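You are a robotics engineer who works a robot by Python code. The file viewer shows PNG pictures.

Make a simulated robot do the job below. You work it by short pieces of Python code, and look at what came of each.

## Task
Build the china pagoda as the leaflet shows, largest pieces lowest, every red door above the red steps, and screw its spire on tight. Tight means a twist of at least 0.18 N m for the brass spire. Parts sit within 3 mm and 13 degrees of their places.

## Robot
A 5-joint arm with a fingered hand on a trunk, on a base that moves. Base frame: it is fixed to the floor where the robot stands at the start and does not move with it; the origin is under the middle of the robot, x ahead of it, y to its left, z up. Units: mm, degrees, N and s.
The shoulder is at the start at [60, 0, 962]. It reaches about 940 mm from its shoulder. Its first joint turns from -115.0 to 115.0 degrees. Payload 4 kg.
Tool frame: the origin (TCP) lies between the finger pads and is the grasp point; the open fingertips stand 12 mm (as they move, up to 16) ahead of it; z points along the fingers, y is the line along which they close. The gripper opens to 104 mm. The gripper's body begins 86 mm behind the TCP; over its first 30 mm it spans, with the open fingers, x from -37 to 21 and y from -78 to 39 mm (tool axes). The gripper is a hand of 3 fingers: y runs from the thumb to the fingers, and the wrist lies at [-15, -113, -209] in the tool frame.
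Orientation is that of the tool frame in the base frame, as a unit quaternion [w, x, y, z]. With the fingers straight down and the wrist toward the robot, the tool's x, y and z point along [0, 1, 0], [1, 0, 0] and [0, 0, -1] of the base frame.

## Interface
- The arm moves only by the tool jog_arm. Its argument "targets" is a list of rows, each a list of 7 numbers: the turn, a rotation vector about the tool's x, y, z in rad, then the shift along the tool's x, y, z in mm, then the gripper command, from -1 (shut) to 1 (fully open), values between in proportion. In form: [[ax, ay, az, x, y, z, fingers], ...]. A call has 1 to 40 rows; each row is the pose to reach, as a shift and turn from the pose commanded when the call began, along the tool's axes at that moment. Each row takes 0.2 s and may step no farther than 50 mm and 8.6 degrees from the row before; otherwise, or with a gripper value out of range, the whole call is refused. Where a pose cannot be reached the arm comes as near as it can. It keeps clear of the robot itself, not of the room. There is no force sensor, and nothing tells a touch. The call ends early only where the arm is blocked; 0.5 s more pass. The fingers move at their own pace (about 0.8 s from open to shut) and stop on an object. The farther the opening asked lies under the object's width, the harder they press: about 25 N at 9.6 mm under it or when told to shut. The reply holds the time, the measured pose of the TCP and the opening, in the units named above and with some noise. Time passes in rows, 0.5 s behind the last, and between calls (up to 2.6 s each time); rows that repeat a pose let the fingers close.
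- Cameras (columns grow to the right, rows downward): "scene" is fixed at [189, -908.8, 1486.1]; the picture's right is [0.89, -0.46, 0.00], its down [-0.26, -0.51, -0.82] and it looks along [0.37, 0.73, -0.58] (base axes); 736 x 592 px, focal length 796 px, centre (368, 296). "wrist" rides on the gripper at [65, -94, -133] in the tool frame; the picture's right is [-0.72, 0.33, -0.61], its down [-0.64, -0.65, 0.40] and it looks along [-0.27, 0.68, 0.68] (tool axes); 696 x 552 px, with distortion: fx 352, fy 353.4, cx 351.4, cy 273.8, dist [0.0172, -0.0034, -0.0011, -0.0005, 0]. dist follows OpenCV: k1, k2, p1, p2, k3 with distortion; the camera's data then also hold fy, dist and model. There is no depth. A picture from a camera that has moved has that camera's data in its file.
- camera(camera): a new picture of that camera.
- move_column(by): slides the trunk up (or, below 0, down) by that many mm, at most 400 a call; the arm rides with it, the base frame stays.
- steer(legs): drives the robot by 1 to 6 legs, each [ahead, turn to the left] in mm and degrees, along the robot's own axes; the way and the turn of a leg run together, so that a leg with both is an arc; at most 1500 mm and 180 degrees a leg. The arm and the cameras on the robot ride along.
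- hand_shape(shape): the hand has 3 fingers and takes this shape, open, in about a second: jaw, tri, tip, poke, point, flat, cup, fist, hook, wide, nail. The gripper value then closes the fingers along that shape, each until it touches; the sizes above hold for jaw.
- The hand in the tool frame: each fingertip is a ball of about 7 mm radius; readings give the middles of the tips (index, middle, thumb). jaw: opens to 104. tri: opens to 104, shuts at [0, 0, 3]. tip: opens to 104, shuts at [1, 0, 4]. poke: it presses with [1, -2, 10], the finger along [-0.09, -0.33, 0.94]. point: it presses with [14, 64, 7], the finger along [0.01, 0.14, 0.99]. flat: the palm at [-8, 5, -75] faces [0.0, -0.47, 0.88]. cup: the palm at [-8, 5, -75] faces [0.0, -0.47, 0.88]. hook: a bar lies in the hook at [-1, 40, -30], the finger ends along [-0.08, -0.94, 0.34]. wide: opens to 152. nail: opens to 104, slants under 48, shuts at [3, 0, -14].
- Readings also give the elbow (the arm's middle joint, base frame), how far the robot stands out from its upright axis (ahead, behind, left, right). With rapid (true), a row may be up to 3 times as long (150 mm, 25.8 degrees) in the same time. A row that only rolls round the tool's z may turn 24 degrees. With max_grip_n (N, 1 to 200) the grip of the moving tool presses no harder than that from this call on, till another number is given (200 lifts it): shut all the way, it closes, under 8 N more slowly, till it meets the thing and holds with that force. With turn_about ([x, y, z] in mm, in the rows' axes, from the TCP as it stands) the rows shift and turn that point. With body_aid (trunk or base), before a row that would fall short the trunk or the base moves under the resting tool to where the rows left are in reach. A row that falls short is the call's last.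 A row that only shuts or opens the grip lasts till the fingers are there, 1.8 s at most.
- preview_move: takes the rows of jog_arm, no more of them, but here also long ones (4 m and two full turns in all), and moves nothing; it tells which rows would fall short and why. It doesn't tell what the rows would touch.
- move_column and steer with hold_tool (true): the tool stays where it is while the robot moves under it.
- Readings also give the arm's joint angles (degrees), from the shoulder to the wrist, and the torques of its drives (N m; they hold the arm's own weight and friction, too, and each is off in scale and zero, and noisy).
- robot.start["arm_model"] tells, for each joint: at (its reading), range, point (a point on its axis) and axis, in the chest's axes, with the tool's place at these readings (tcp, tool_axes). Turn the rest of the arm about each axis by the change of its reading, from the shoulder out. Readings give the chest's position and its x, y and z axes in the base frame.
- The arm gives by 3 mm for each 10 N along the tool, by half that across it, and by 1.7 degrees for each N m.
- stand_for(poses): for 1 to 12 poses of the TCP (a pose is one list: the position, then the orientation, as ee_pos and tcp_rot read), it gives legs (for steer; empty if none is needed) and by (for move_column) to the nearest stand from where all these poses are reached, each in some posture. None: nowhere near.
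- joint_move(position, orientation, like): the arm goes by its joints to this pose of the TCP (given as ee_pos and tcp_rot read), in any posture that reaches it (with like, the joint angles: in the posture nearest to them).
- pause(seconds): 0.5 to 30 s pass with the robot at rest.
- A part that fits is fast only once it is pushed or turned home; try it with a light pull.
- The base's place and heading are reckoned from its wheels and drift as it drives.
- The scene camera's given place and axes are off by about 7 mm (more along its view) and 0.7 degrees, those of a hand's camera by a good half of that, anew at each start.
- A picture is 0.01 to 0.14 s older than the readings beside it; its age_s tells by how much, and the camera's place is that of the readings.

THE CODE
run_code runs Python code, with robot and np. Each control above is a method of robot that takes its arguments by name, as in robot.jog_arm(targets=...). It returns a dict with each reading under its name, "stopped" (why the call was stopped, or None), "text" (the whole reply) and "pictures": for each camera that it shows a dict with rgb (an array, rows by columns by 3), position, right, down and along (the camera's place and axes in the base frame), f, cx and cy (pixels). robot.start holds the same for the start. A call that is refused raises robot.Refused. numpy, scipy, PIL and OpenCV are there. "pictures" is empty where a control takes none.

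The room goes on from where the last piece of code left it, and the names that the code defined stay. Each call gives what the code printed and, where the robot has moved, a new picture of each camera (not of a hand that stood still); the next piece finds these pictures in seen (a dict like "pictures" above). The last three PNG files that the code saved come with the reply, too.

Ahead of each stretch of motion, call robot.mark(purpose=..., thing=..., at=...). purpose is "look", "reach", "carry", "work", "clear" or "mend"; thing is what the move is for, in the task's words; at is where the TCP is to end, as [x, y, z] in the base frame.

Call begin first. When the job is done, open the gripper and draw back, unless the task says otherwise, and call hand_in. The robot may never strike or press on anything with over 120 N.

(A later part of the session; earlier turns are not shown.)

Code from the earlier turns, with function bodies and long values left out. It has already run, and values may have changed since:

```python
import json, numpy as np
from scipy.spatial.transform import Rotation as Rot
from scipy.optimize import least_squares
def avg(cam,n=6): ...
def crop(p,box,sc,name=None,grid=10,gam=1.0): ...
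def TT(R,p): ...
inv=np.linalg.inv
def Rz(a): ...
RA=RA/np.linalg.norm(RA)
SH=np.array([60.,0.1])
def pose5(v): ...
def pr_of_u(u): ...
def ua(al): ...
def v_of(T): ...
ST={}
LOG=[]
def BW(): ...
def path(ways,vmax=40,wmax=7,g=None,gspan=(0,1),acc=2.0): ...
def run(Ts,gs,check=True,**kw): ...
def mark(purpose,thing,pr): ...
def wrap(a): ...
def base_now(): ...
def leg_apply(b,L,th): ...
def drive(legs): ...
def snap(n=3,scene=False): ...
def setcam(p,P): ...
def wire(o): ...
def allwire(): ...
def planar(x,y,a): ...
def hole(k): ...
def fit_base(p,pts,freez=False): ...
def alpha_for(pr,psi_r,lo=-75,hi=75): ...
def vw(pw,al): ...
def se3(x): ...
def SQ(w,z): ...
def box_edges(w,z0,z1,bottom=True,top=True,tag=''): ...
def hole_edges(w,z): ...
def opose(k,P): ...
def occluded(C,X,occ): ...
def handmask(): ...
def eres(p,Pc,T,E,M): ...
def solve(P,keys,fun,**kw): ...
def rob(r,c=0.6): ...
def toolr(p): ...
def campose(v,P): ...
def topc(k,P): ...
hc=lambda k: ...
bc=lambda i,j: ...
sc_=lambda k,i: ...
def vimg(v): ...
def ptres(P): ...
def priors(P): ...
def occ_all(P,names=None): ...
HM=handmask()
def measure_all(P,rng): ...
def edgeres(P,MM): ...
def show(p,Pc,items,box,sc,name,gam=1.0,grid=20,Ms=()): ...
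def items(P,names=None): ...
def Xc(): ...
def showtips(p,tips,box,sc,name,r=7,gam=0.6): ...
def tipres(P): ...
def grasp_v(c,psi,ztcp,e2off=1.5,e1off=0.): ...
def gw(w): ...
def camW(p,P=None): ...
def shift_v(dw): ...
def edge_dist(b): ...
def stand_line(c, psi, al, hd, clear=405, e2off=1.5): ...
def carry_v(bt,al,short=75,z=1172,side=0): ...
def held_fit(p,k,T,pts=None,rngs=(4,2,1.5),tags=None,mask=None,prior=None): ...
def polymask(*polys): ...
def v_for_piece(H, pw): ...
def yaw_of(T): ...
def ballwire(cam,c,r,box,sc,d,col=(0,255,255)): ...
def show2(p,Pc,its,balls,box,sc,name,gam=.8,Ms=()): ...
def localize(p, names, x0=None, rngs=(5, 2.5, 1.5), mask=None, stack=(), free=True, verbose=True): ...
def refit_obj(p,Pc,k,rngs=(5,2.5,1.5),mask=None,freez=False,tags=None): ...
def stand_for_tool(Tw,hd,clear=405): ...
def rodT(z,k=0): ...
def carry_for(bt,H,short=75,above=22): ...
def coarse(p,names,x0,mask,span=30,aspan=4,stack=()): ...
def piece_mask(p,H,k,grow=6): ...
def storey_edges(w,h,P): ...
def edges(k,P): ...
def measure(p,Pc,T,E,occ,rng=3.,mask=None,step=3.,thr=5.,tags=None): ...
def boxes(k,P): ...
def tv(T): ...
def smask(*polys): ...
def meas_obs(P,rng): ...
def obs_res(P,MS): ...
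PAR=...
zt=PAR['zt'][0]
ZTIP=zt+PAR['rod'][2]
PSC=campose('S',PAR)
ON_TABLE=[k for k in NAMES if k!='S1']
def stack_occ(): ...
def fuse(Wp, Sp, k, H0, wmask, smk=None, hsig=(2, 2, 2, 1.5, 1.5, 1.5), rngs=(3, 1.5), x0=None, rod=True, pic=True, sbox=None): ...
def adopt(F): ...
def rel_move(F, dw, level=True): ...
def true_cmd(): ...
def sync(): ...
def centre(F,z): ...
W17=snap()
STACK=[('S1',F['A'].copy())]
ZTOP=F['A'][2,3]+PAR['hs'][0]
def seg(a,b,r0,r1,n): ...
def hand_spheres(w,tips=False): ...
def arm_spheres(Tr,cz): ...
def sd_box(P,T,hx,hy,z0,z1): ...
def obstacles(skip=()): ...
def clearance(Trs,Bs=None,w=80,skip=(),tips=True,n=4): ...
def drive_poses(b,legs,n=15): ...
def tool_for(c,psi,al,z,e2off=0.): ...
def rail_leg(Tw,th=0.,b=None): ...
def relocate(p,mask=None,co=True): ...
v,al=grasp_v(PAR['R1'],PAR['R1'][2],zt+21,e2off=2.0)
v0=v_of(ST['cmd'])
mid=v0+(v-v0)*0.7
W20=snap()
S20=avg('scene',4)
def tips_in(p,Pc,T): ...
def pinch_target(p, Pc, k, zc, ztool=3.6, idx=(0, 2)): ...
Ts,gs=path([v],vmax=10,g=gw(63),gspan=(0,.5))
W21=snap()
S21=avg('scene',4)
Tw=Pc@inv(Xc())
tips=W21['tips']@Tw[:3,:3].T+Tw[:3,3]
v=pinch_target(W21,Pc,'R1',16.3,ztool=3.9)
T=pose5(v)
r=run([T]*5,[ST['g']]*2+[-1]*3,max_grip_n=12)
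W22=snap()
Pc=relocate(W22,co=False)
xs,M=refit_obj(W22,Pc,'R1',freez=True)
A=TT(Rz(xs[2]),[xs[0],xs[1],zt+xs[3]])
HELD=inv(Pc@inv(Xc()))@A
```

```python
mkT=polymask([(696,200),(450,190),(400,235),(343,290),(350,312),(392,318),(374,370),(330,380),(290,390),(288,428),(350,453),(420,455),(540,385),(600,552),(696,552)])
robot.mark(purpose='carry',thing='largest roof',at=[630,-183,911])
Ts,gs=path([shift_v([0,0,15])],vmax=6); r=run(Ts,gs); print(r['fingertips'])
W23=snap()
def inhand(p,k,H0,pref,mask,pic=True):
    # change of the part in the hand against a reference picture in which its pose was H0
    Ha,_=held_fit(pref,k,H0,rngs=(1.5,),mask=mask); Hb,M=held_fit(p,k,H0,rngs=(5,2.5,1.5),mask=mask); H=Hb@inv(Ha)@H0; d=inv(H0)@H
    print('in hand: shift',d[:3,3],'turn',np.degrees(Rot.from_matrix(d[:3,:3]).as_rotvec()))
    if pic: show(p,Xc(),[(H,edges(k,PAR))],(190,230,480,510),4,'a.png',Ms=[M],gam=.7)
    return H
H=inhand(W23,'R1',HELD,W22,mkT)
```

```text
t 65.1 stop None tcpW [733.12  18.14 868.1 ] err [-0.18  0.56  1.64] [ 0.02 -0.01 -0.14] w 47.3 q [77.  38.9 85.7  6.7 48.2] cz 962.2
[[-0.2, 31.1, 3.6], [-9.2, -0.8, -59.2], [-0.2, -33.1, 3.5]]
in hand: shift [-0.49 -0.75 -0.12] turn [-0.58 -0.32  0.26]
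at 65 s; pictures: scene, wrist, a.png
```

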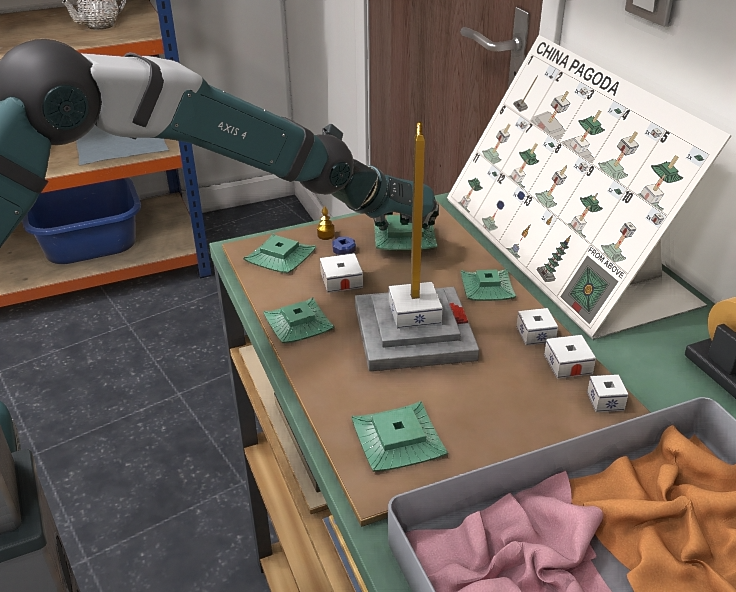

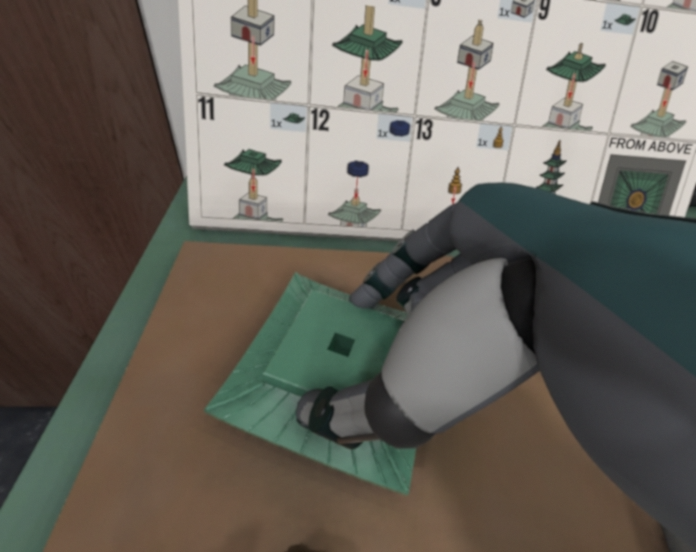

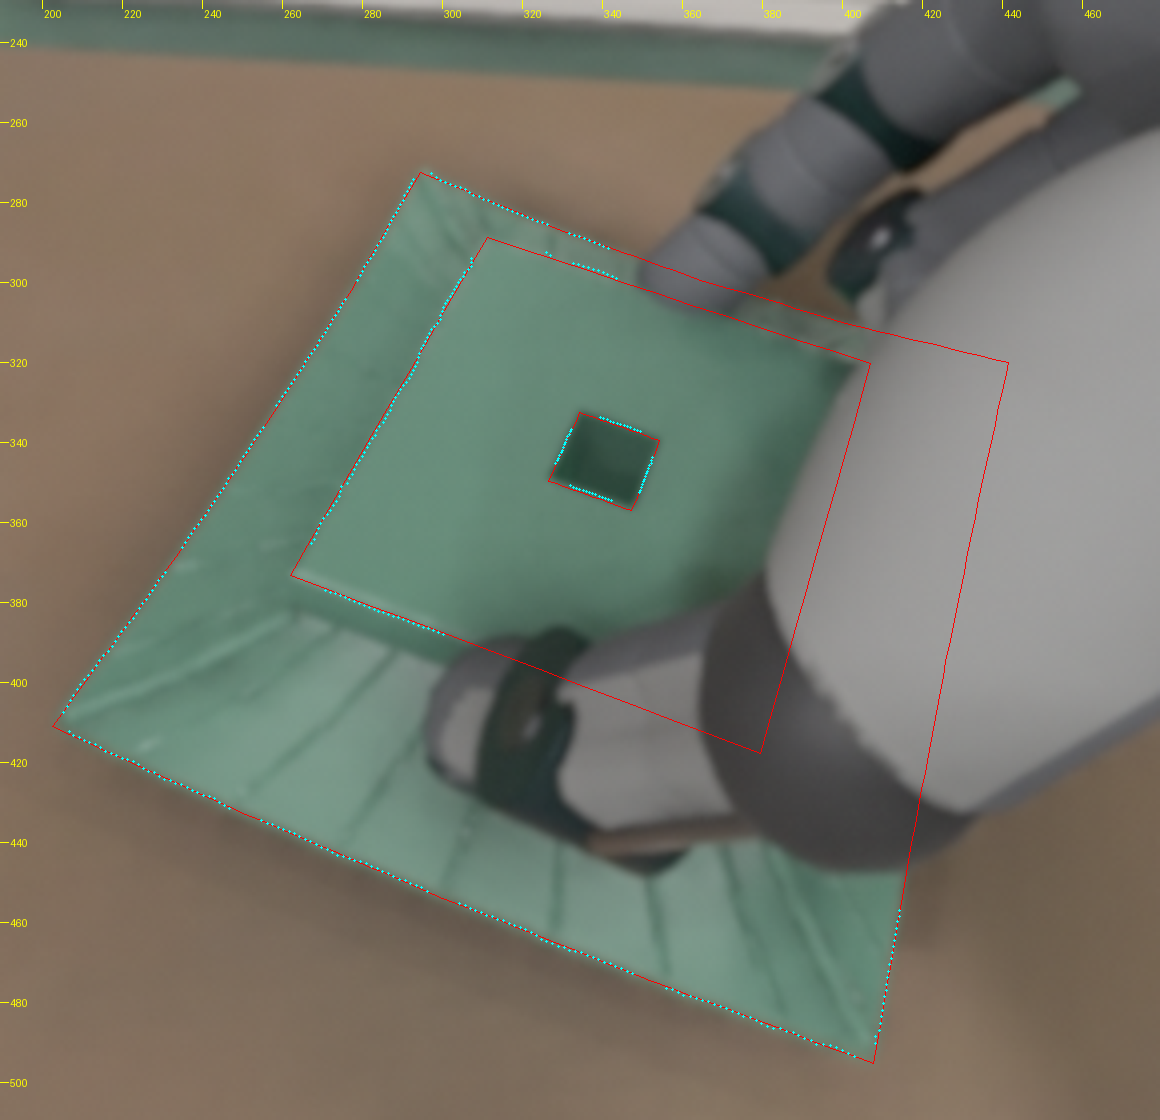

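```python
HELD=H; ON_TABLE.remove('R1')
def carry(k,H,turnk,th=0.,above=20,lift=50):
    legs,c=rail_leg(rodT(1100,turnk)@inv(H),th)
    vc=carry_for(c,H,short=0,above=above); v0=v_of(ST['cmd'])
    mid=v0+(vc-v0)*0.45; mid[2]=v0[2]+0.7*(vc[2]-v0[2])
    Ts,gs=path([v0+[0,0,lift,0,0],mid,vc],vmax=38)
    cl=clearance(Ts[2:],w=ST['r']['width']+5); Bs=drive_poses(base_now(),legs,40); cl=min(cl,clearance([Ts[-1]]*len(Bs),Bs,w=ST['r']['width']+5))
    pc=np.array([(BW()@T@H)[:3,3] for T in Ts]); dd=np.linalg.norm(pc[:,:2]-PAR['base'][:2],axis=1)[pc[:,2]<ZTIP+8].min(); print('part to rod',dd)
    assert cl>10 and dd>85
    return Ts,gs,legs,c
Ts,gs,legs,c=carry('R1',HELD,0,th=1.0)
w0=ST['r']['width']; r=run(Ts,gs); assert abs(r['width']-w0)<2.5
drive(legs); sync(); print('aim',c)
W24=snap(); S24=avg('scene',3)
H=inhand(W24,'R1',HELD,W23,mkT,pic=False)
x0=coarse(W24,ON_TABLE,base_now(),HM|piece_mask(W24,H,'R1'),span=16,aspan=1.5,stack=stack_occ())
F=fuse(W24,S24,'R1',H,mkT,x0=x0,hsig=(1,1,1,.7,.7,.7))
```

```text
leg -274 1.0 to [   8.98 -473.62   87.74] edge 401 wrist dist 490 joint1 70.7
clear [('spire', 87.0, 0, 39), ('table', 89.5, 0, 47), ('rod', 91.2, 0, 2), ('ring', 94.7, 0, 39)] reach 614
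clear [('rod', 30.0, 36, 47), ('S1', 260.2, 33, 47), ('spire', 271.7, 0, 47), ('base', 285.8, 30, 47)] reach 614
part to rod 228.1549651894057
t 67.8 stop None tcpW [ 648.43   76.38 1167.7 ] err [-0.51  1.04  0.16] [ 0.12 -0.06 -0.11] w 47.3 q [70.8 17.4 69.3 44.6 48.9] cz 962.2
aim [   9.08 -473.63   87.74] odo [  10.13 -473.48   88.15] stop None
t 69.9 stop None tcpW [ 628.75 -180.38 1168.7 ] err [0.58 1.63 1.16] [ 0.1  -0.03 -0.08] w 47.3 q [70.7 17.4 69.2 44.7 49. ] cz 962.7
sync [0.25 1.87 1.27] 0.47
aim [   8.98 -473.62   87.74]
in hand: shift [-0.29  0.04  0.37] turn [-0.47  0.34 -0.59]
coarse [1.16 0.91 0.16] [-2.8 -2.8 -2.5 -2.5 -2.5]
base [   9.54 -472.68   88.08] n 142 329 256 dH [ 0.13  0.06 -0.27  0.31 -0.11  0.07] | off [-2.59  4.52] z 1148.81 tilt [ 0.17 -0.  ] yaw -0.15
at 70 s; pictures: scene, wrist, a.png, b.png
```

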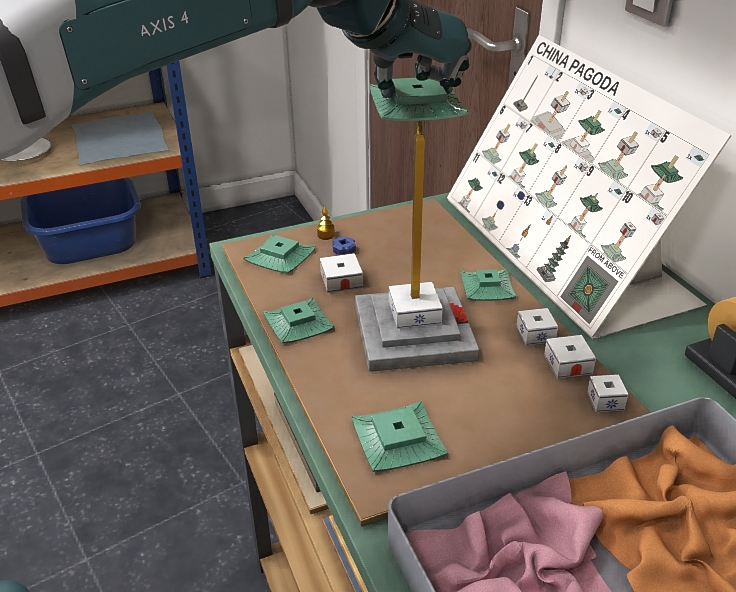

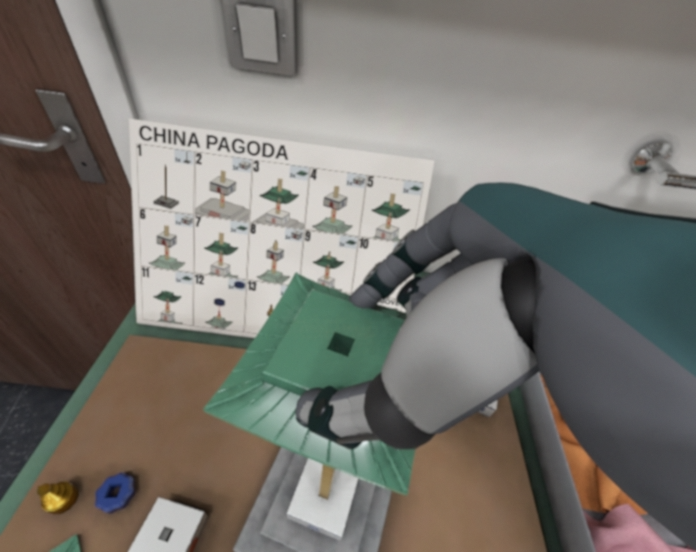

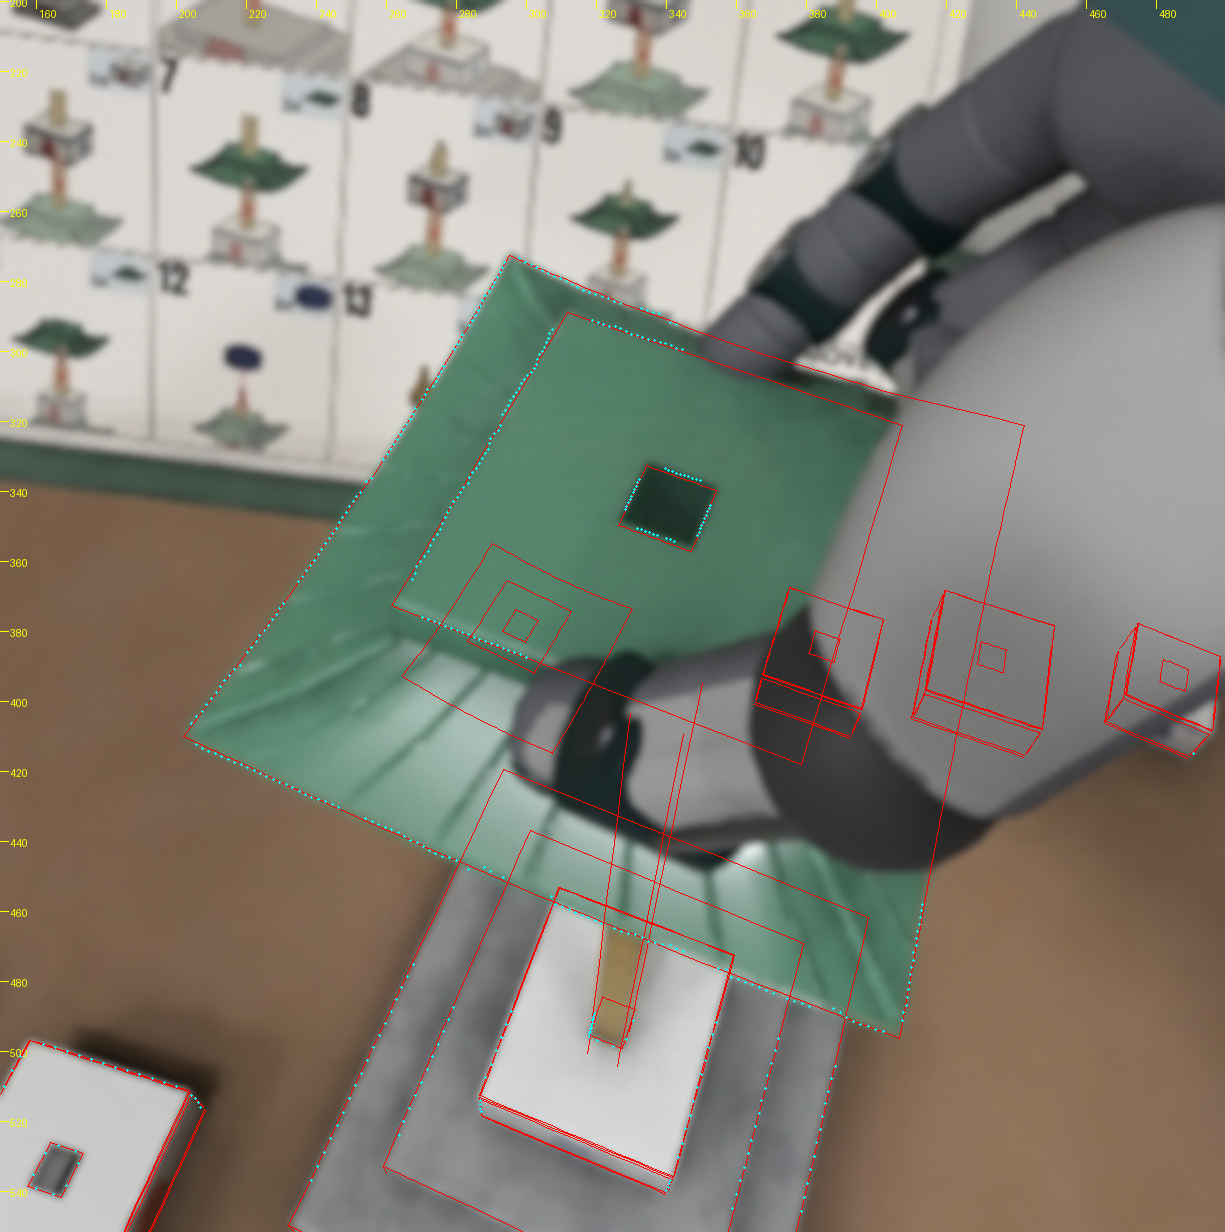

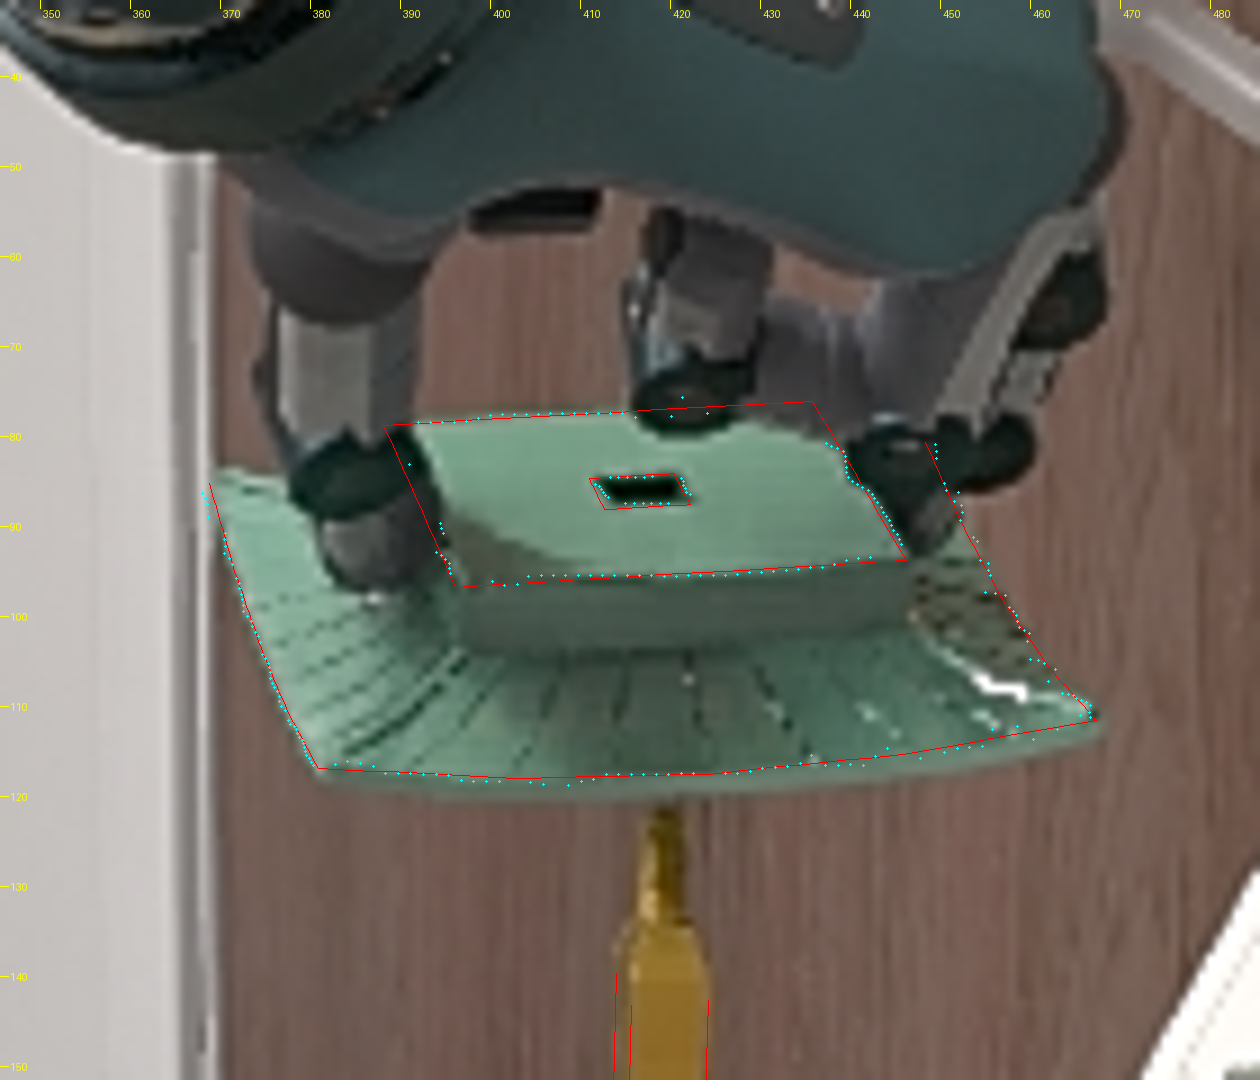

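```python
def onto_tip(F,k,wmask,depth=8):
    adopt(F); v1=centre(F,ZTIP+6); v2=centre(F,ZTIP-depth)
    Ts,gs=path([v1,v2],vmax=7); run(Ts,gs)
    Wp=snap(); Sp=avg('scene',3); return fuse(Wp,Sp,k,F['H'],wmask,hsig=(1,1,1,.7,.7,.7))
F=onto_tip(F,'R1',mkT)
```

```text
t 71.5 stop None tcpW [ 631.63 -186.12 1141.6 ] err [-0.88 -0.7   1.66] [-0.03 -0.28 -0.01] w 47.3 q [71.2 17.  74.2 40.1 48.7] cz 962.7
base [  10.75 -474.18   88.17] n 145 331 253 dH [ 0.04  0.05 -0.08 -0.02  0.01  0.04] | off [ 0.12 -0.6 ] z 1121.7 tilt [0.08 0.25] yaw -0.31
at 72 s; pictures: scene, wrist, a.png, b.png
```

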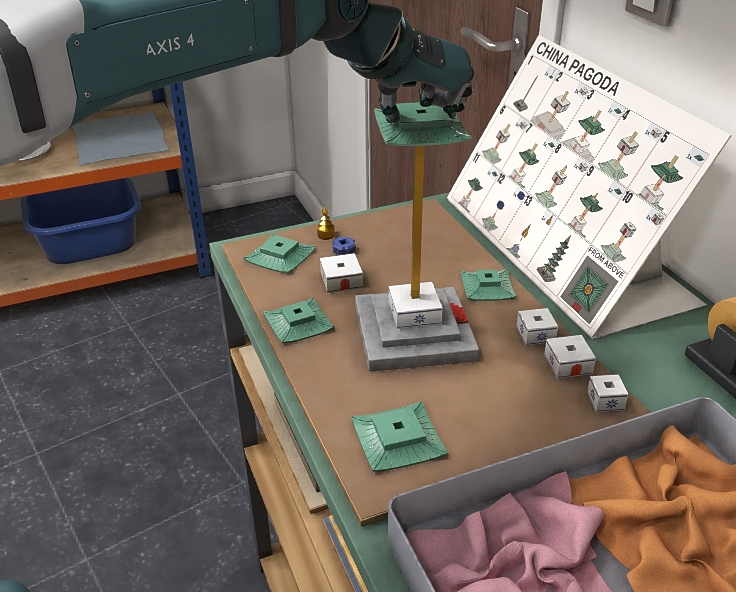

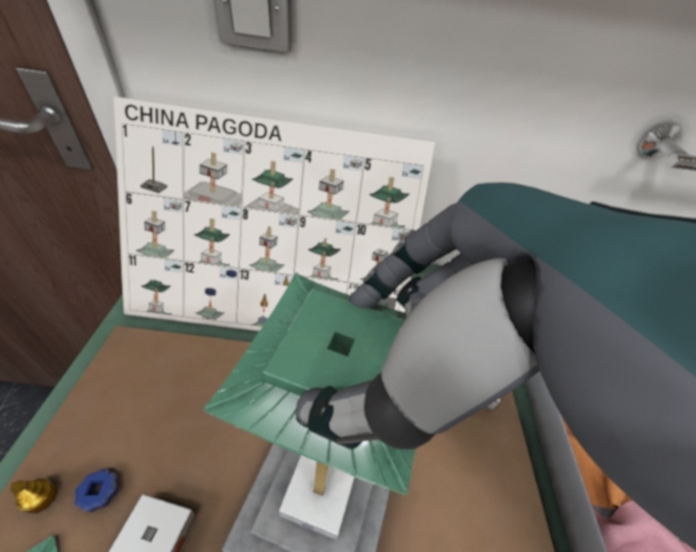

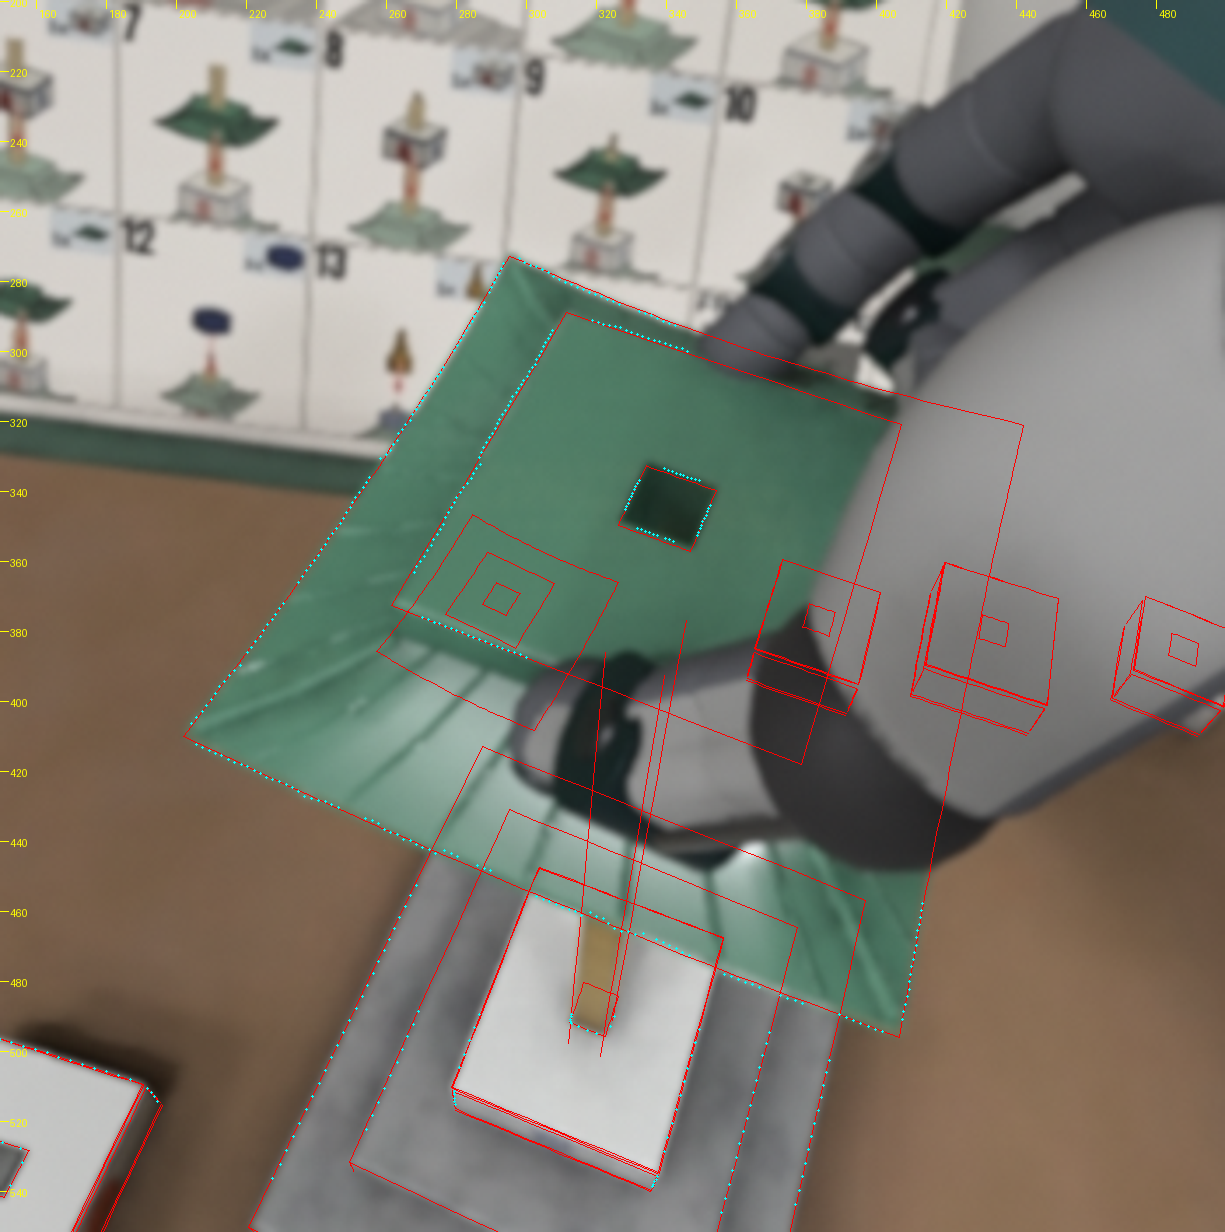

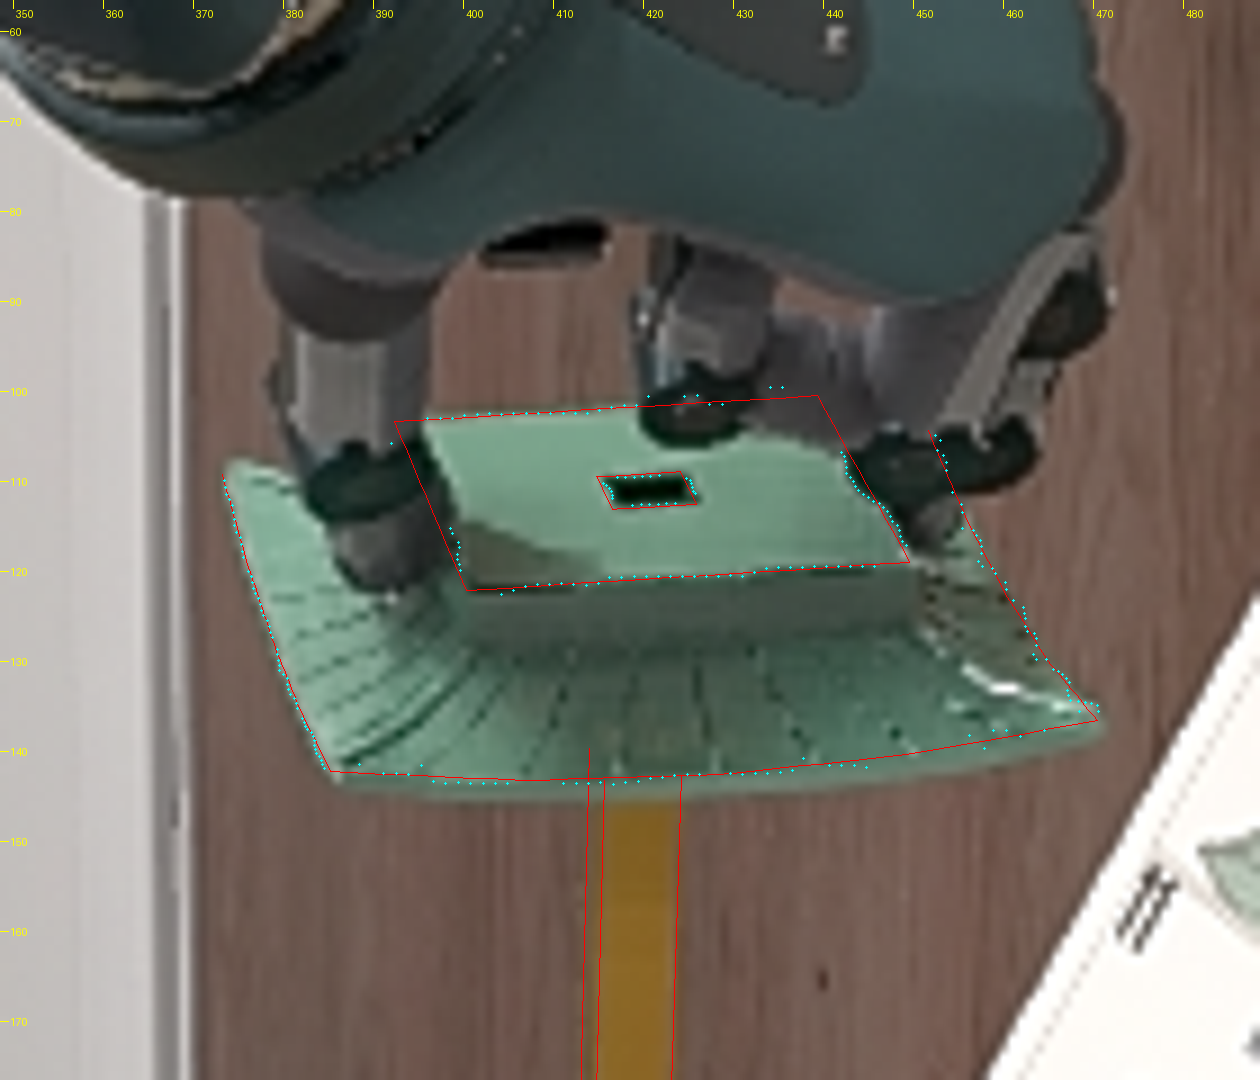

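```python
def over_taper(F,k,wmask,depth=42,pic=False):
    adopt(F); v1=centre(F,F['A'][2,3]-3); v2=centre(F,ZTIP-depth); n=int(np.ceil(abs(v2[2]-v1[2])/5.5))
    Ts=[pose5(v1+(v2-v1)*f) for f in np.linspace(0,1,n+1)]; r=run(Ts,[-1]*len(Ts)); print(r['joint torques'],LOG[-2]['joint torques'])
    Wp=snap(); Sp=avg('scene',3); G=fuse(Wp,Sp,k,F['H'],wmask,hsig=(1,1,1,.7,.7,.7),pic=pic)
    G['ok']=abs(G['A'][2,3]-(ZTIP-depth))<2.5 and np.abs(G['x'][9:]).max()<1.6; return G
RODM=polymask([(322,350),(325,0),(420,0),(365,350)])
def slide(F,k,wmask,gap=3.):
    dz=ZTOP+gap-F['A'][2,3]
    Ts,gs=path([shift_v([0,0,dz])],vmax=20); r=run(Ts,gs); print(r['joint torques'])
    Wp=snap(); return fuse(Wp,None,k,F['H'],wmask|RODM,hsig=(1,1,1,.7,.7,.7))
F=over_taper(F,'R1',mkT); assert F['ok']
F=slide(F,'R1',mkT); print('seat',ZTOP)
```

```text
t 73.4 stop None tcpW [ 631.75 -185.76 1103.4 ] err [-0.38 -0.5  -0.77] [ 0.06 -0.22 -0.04] w 47.3 q [71.1 16.5 81.  33.4 49. ] cz 962.7
[-0.69, -15.63, 1.36, -8.95, -0.16, -1.16, 0.08] [0.11, -15.72, 1.28, -9.0, -0.14, -1.01, 0.04]
base [   9.44 -472.77   88.01] n 137 304 211 dH [-0.29 -0.39 -0.04 -0.65 -0.11  0.16] | off [-0.73 -0.15] z 1084.2 tilt [-0.    0.58] yaw -0.38
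t 76.0 stop None tcpW [ 632.18 -185.39  912.3 ] err [-0.25 -0.83 -1.9 ] [ 0.05 -0.22 -0.03] w 47.3 q [ 71.2  25.4 100.3   5.3  49. ] cz 962.7
[0.44, -17.85, 1.28, -8.25, -0.08, -1.1, 0.03]
base [  10.12 -473.04   88.1 ] n 402 257 0 dH [-0.18 -0.04  0.13  0.12 -0.06  0.01] | off [0.05 0.23] z 893.2 tilt [0.09 0.62] yaw -0.35
seat 891.2289589414501
at 76 s; pictures: scene, wrist, a.png
```

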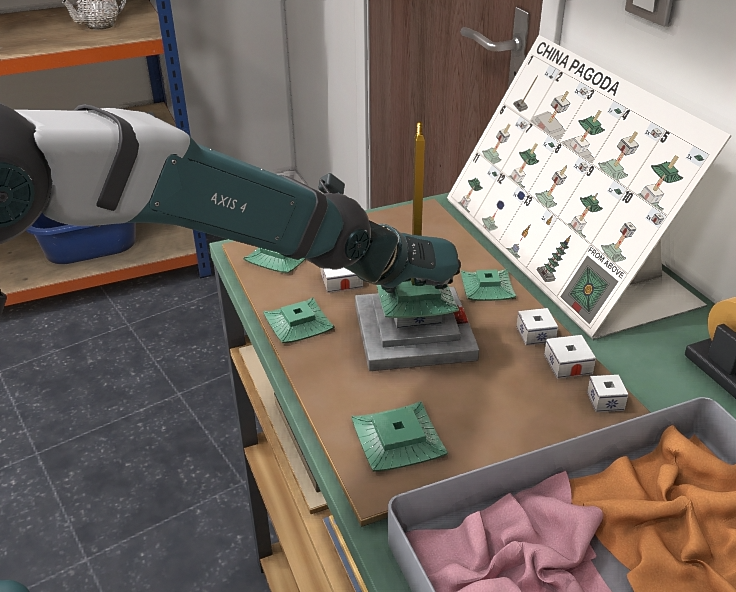

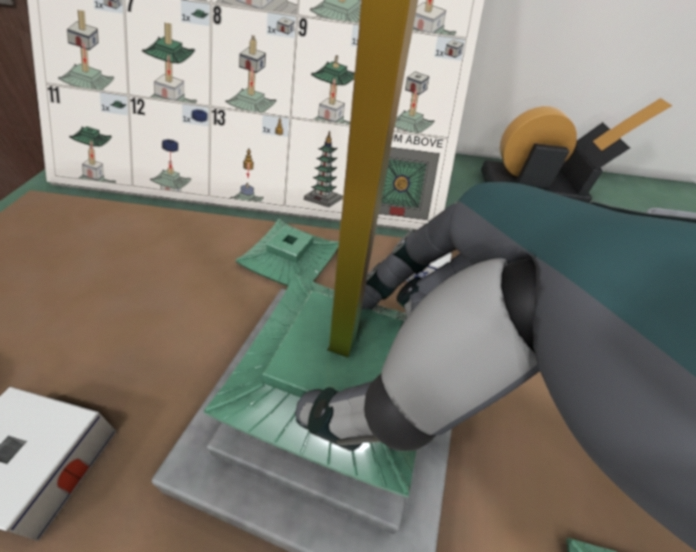

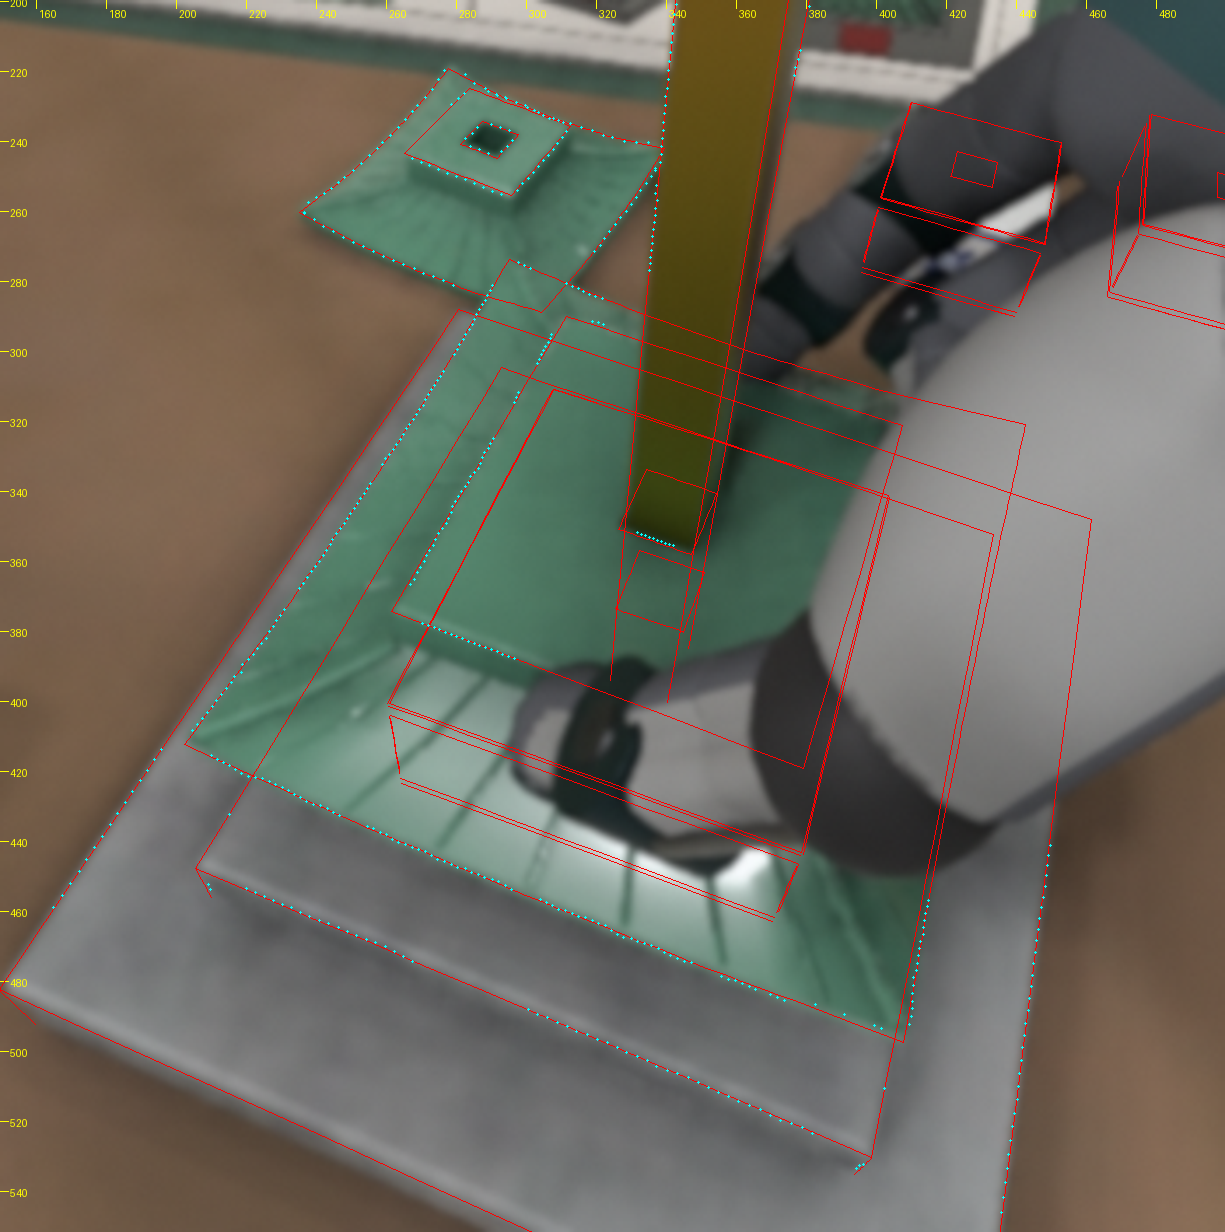

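```python
def seat(F,k,wmask,extra=0.6):
    dz=ZTOP-F['A'][2,3]-extra; T=pose5(shift_v([0,0,dz])); r=run([T],[-1]); print(r['joint torques'],LOG[-2]['joint torques'])
    Wp=snap(); return fuse(Wp,None,k,F['H'],wmask|RODM,hsig=(1,1,1,.7,.7,.7),pic=False)
F=seat(F,'R1',mkT); adopt(F)
def legs_line_arc(b,t,arc_first=False):
    th=wrap(t[2]-b[2])
    def go(x):
        L=[[x[1],th],[x[0],0]] if arc_first else [[x[0],0],[x[1],th]]; c=b
        for l in L: c=leg_apply(c,*l)
        return c,L
    r=least_squares(lambda x:go(x)[0][:2]-t[:2],[100,100]); return go(r.x)[1]
for al in(36,42,48):
    Tg=tool_for(PAR['S2'],PAR['S2'][2]-90,al,zt+19,2.3); j=107
    rr=Tg[:3,:3]@RA; hd=np.degrees(np.arctan2(rr[1],rr[0]))+j
    bt,t,j1=stand_for_tool(Tg,hd,clear=415); legs=legs_line_arc(base_now(),bt); Bs=drive_poses(base_now(),legs)
    print(al,bt,t,j1,np.round(legs),min(edge_dist(B[:2,3]) for B in Bs))
    clearance([inv(planar(*bt))@Tg],[planar(*bt)],w=64,skip=('S2',))
    H=inv(Tg)@opose('S2',PAR); print('  place',stand_for_tool(rodT(1100,1)@inv(H),87.5))
```

```text
t 76.5 stop None tcpW [ 632.82 -186.23  912.4 ] err [-0.97 -1.61  0.77] [-0.08 -0.04 -0.07] w 47.3 q [ 71.2  25.5 100.4   5.1  49. ] cz 962.8
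[0.18, -16.95, 1.39, -7.51, -0.15, -0.88, 0.01] [0.44, -17.85, 1.28, -8.25, -0.08, -1.1, 0.03]
base [   9.87 -473.52   88.15] n 363 264 0 dH [-0.02  0.04 -0.02  0.26  0.07  0.01] | off [-0.02 -0.4 ] z 891.93 tilt [-0.11 -0.11] yaw -0.27
36 [250.93 528.83  40.71] 493.0 107.0 [[535.   0.]
 [534. -47.]] 400.0410016789736
clear [('table', 2.3, 0, 47), ('ring', 18.7, 0, 39), ('base', 19.0, 0, 42), ('R4', 22.9, 0, 45)] reach 496
  place (array([   2.81, -490.49,   87.5 ]), np.float64(497.0), np.float64(69.19571585985582))
42 [215.64 504.88  44.36] 480.0 107.0 [[551.   0.]
 [478. -44.]] 400.0410016789736
clear [('table', 1.7, 0, 47), ('ring', 18.6, 0, 39), ('base', 19.3, 0, 42), ('R4', 20.5, 0, 45)] reach 481
  place (array([  -0.97, -539.03,   87.5 ]), np.float64(507.0), np.float64(65.54668382046043))
48 [188.55 482.89  47.36] 467.0 107.0 [[565.   0.]
 [433. -41.]] 400.0410016789736
clear [('table', 1.1, 0, 47), ('R4', 16.9, 0, 29), ('ring', 18.5, 0, 39), ('base', 19.6, 0, 42)] reach 467
  place (array([  -5.22, -581.53,   87.5 ]), np.float64(518.0), np.float64(62.54926426866904))
at 76 s; pictures: scene, wrist
```

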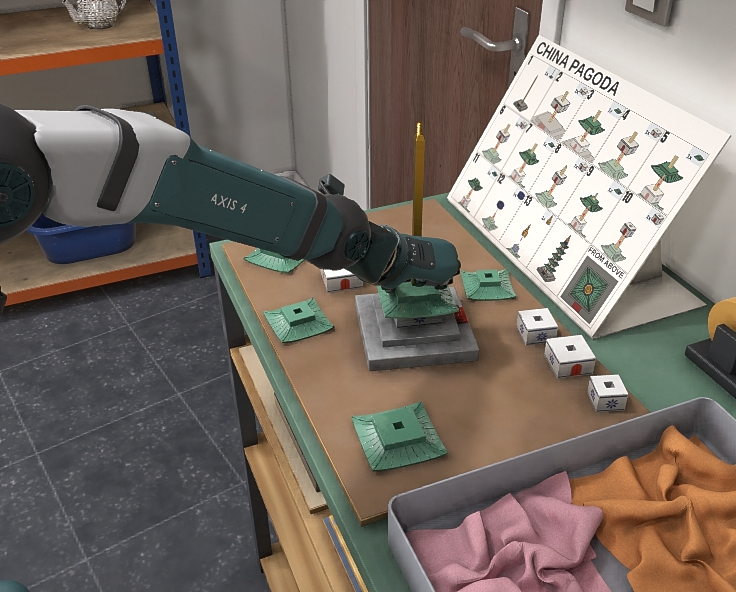

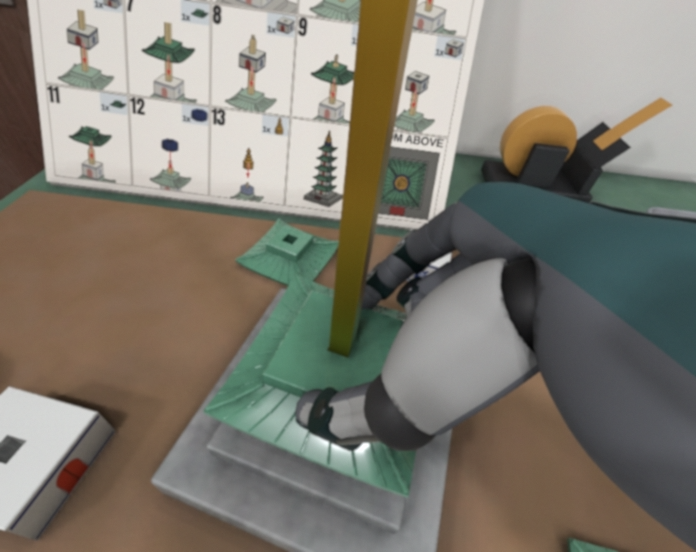

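```python
def push_stack(k,F):
    global ZTOP
    A=F['A']; STACK.append((k,TT(Rz(yaw_of(A)),[*PAR['base'][:2],A[2,3]]))); ZTOP=A[2,3]+(PAR['hs'][0] if k[0]=='S' else PAR['hr'][0] if k[0]=='R' else PAR['rg'][0])
push_stack('R1',F)
def polar(az,rad,z,al): a=np.radians(az); return np.r_[SH+rad*np.array([np.cos(a),np.sin(a)]),z,pr_of_u(ua(al))]
def retreat(vend,wopen,wend,back=50,via=()):
    v0=v_of(ST['cmd']); v1=v0+np.r_[-ST['cmd'][:3,2]*back,0,0]
    g0=ST['g']; ST['g']=gw(wopen); Ts,gs=path([v1,*via,vend],vmax=34,g=gw(wend),gspan=(.5,1)); ST['g']=g0
    return [ST['cmd']]+Ts,[gw(wopen)]+gs
Tg=tool_for(PAR['S2'],PAR['S2'][2]-90,36,zt+19,2.3); bt,t,j1=stand_for_tool(Tg,40.5,clear=415); legs=legs_line_arc(base_now(),bt)
pg=(inv(planar(*bt))@Tg)[:2,3]-SH; print(np.degrees(np.arctan2(pg[1],pg[0])),np.linalg.norm(pg))
ve=polar(-88,500,985,36); v0=v_of(ST['cmd']); p0=v0[:2]-SH
Ts,gs=retreat(ve,68,66)
print(clearance(Ts[2:],w=68,skip=('R1',))); Bs=drive_poses(base_now(),legs,25); cl=clearance([Ts[-1]]*len(Bs),Bs,w=68); assert cl>20
mark('clear','largest roof',ve[:3]); run(Ts,gs)
robot.mark(purpose='reach',thing='second storey',at=[600,-27,852])
b_before=base_now(); drive(legs); sync()
Wp=snap(); Pc=relocate(Wp)
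def showall(Wp,Pc,name='a.png',box=(0,0,696,552),sc=2): show(Wp,Pc,items(PAR,ON_TABLE)+[(T,edges(k,PAR)) for k,T in STACK],box,sc,name,grid=50,gam=.8)
showall(Wp,Pc)
```

```text
-103.62379057929482 666.7243297846552
clear [('rod', 27.6, 0, 39), ('S1', 34.0, 0, 47), ('base', 57.6, 0, 47), ('bin', 83.6, 9, 47)] reach 499
27.6
clear [('rod', 61.1, 12, 23), ('R1', 74.6, 11, 47), ('bin', 83.6, 0, 47), ('S1', 90.5, 11, 47)] reach 374
t 80.0 stop None tcpW [ 511.76 -412.67  984.4 ] err [-0.45 -0.15 -0.6 ] [-0.05  0.06 -0.23] w 65.7 q [ 92.3  -5.3 127.6   7.9  50. ] cz 962.7
aim [250.79 529.09  40.49] odo [259.85 527.    37.51] stop None
t 86.1 stop None tcpW [623.66 177.02 985.2 ] err [-1.97  0.45  0.2 ] [-0.12 -0.11  0.05] w 65.7 q [ 92.4  -5.3 127.6   7.9  50.4] cz 961.9
sync [-1.23  1.15  0.35] 0.38
coarse [17.18  0.64  1.45] [-9.3 -9.3 -9.3 -9.3 -9.3]
loc [257.4  514.89  39.09] noise [-0.08 -0.    0.1   0.11  0.06  0.08] n 375 med 0.234
at 86 s; pictures: scene, wrist, a.png
```

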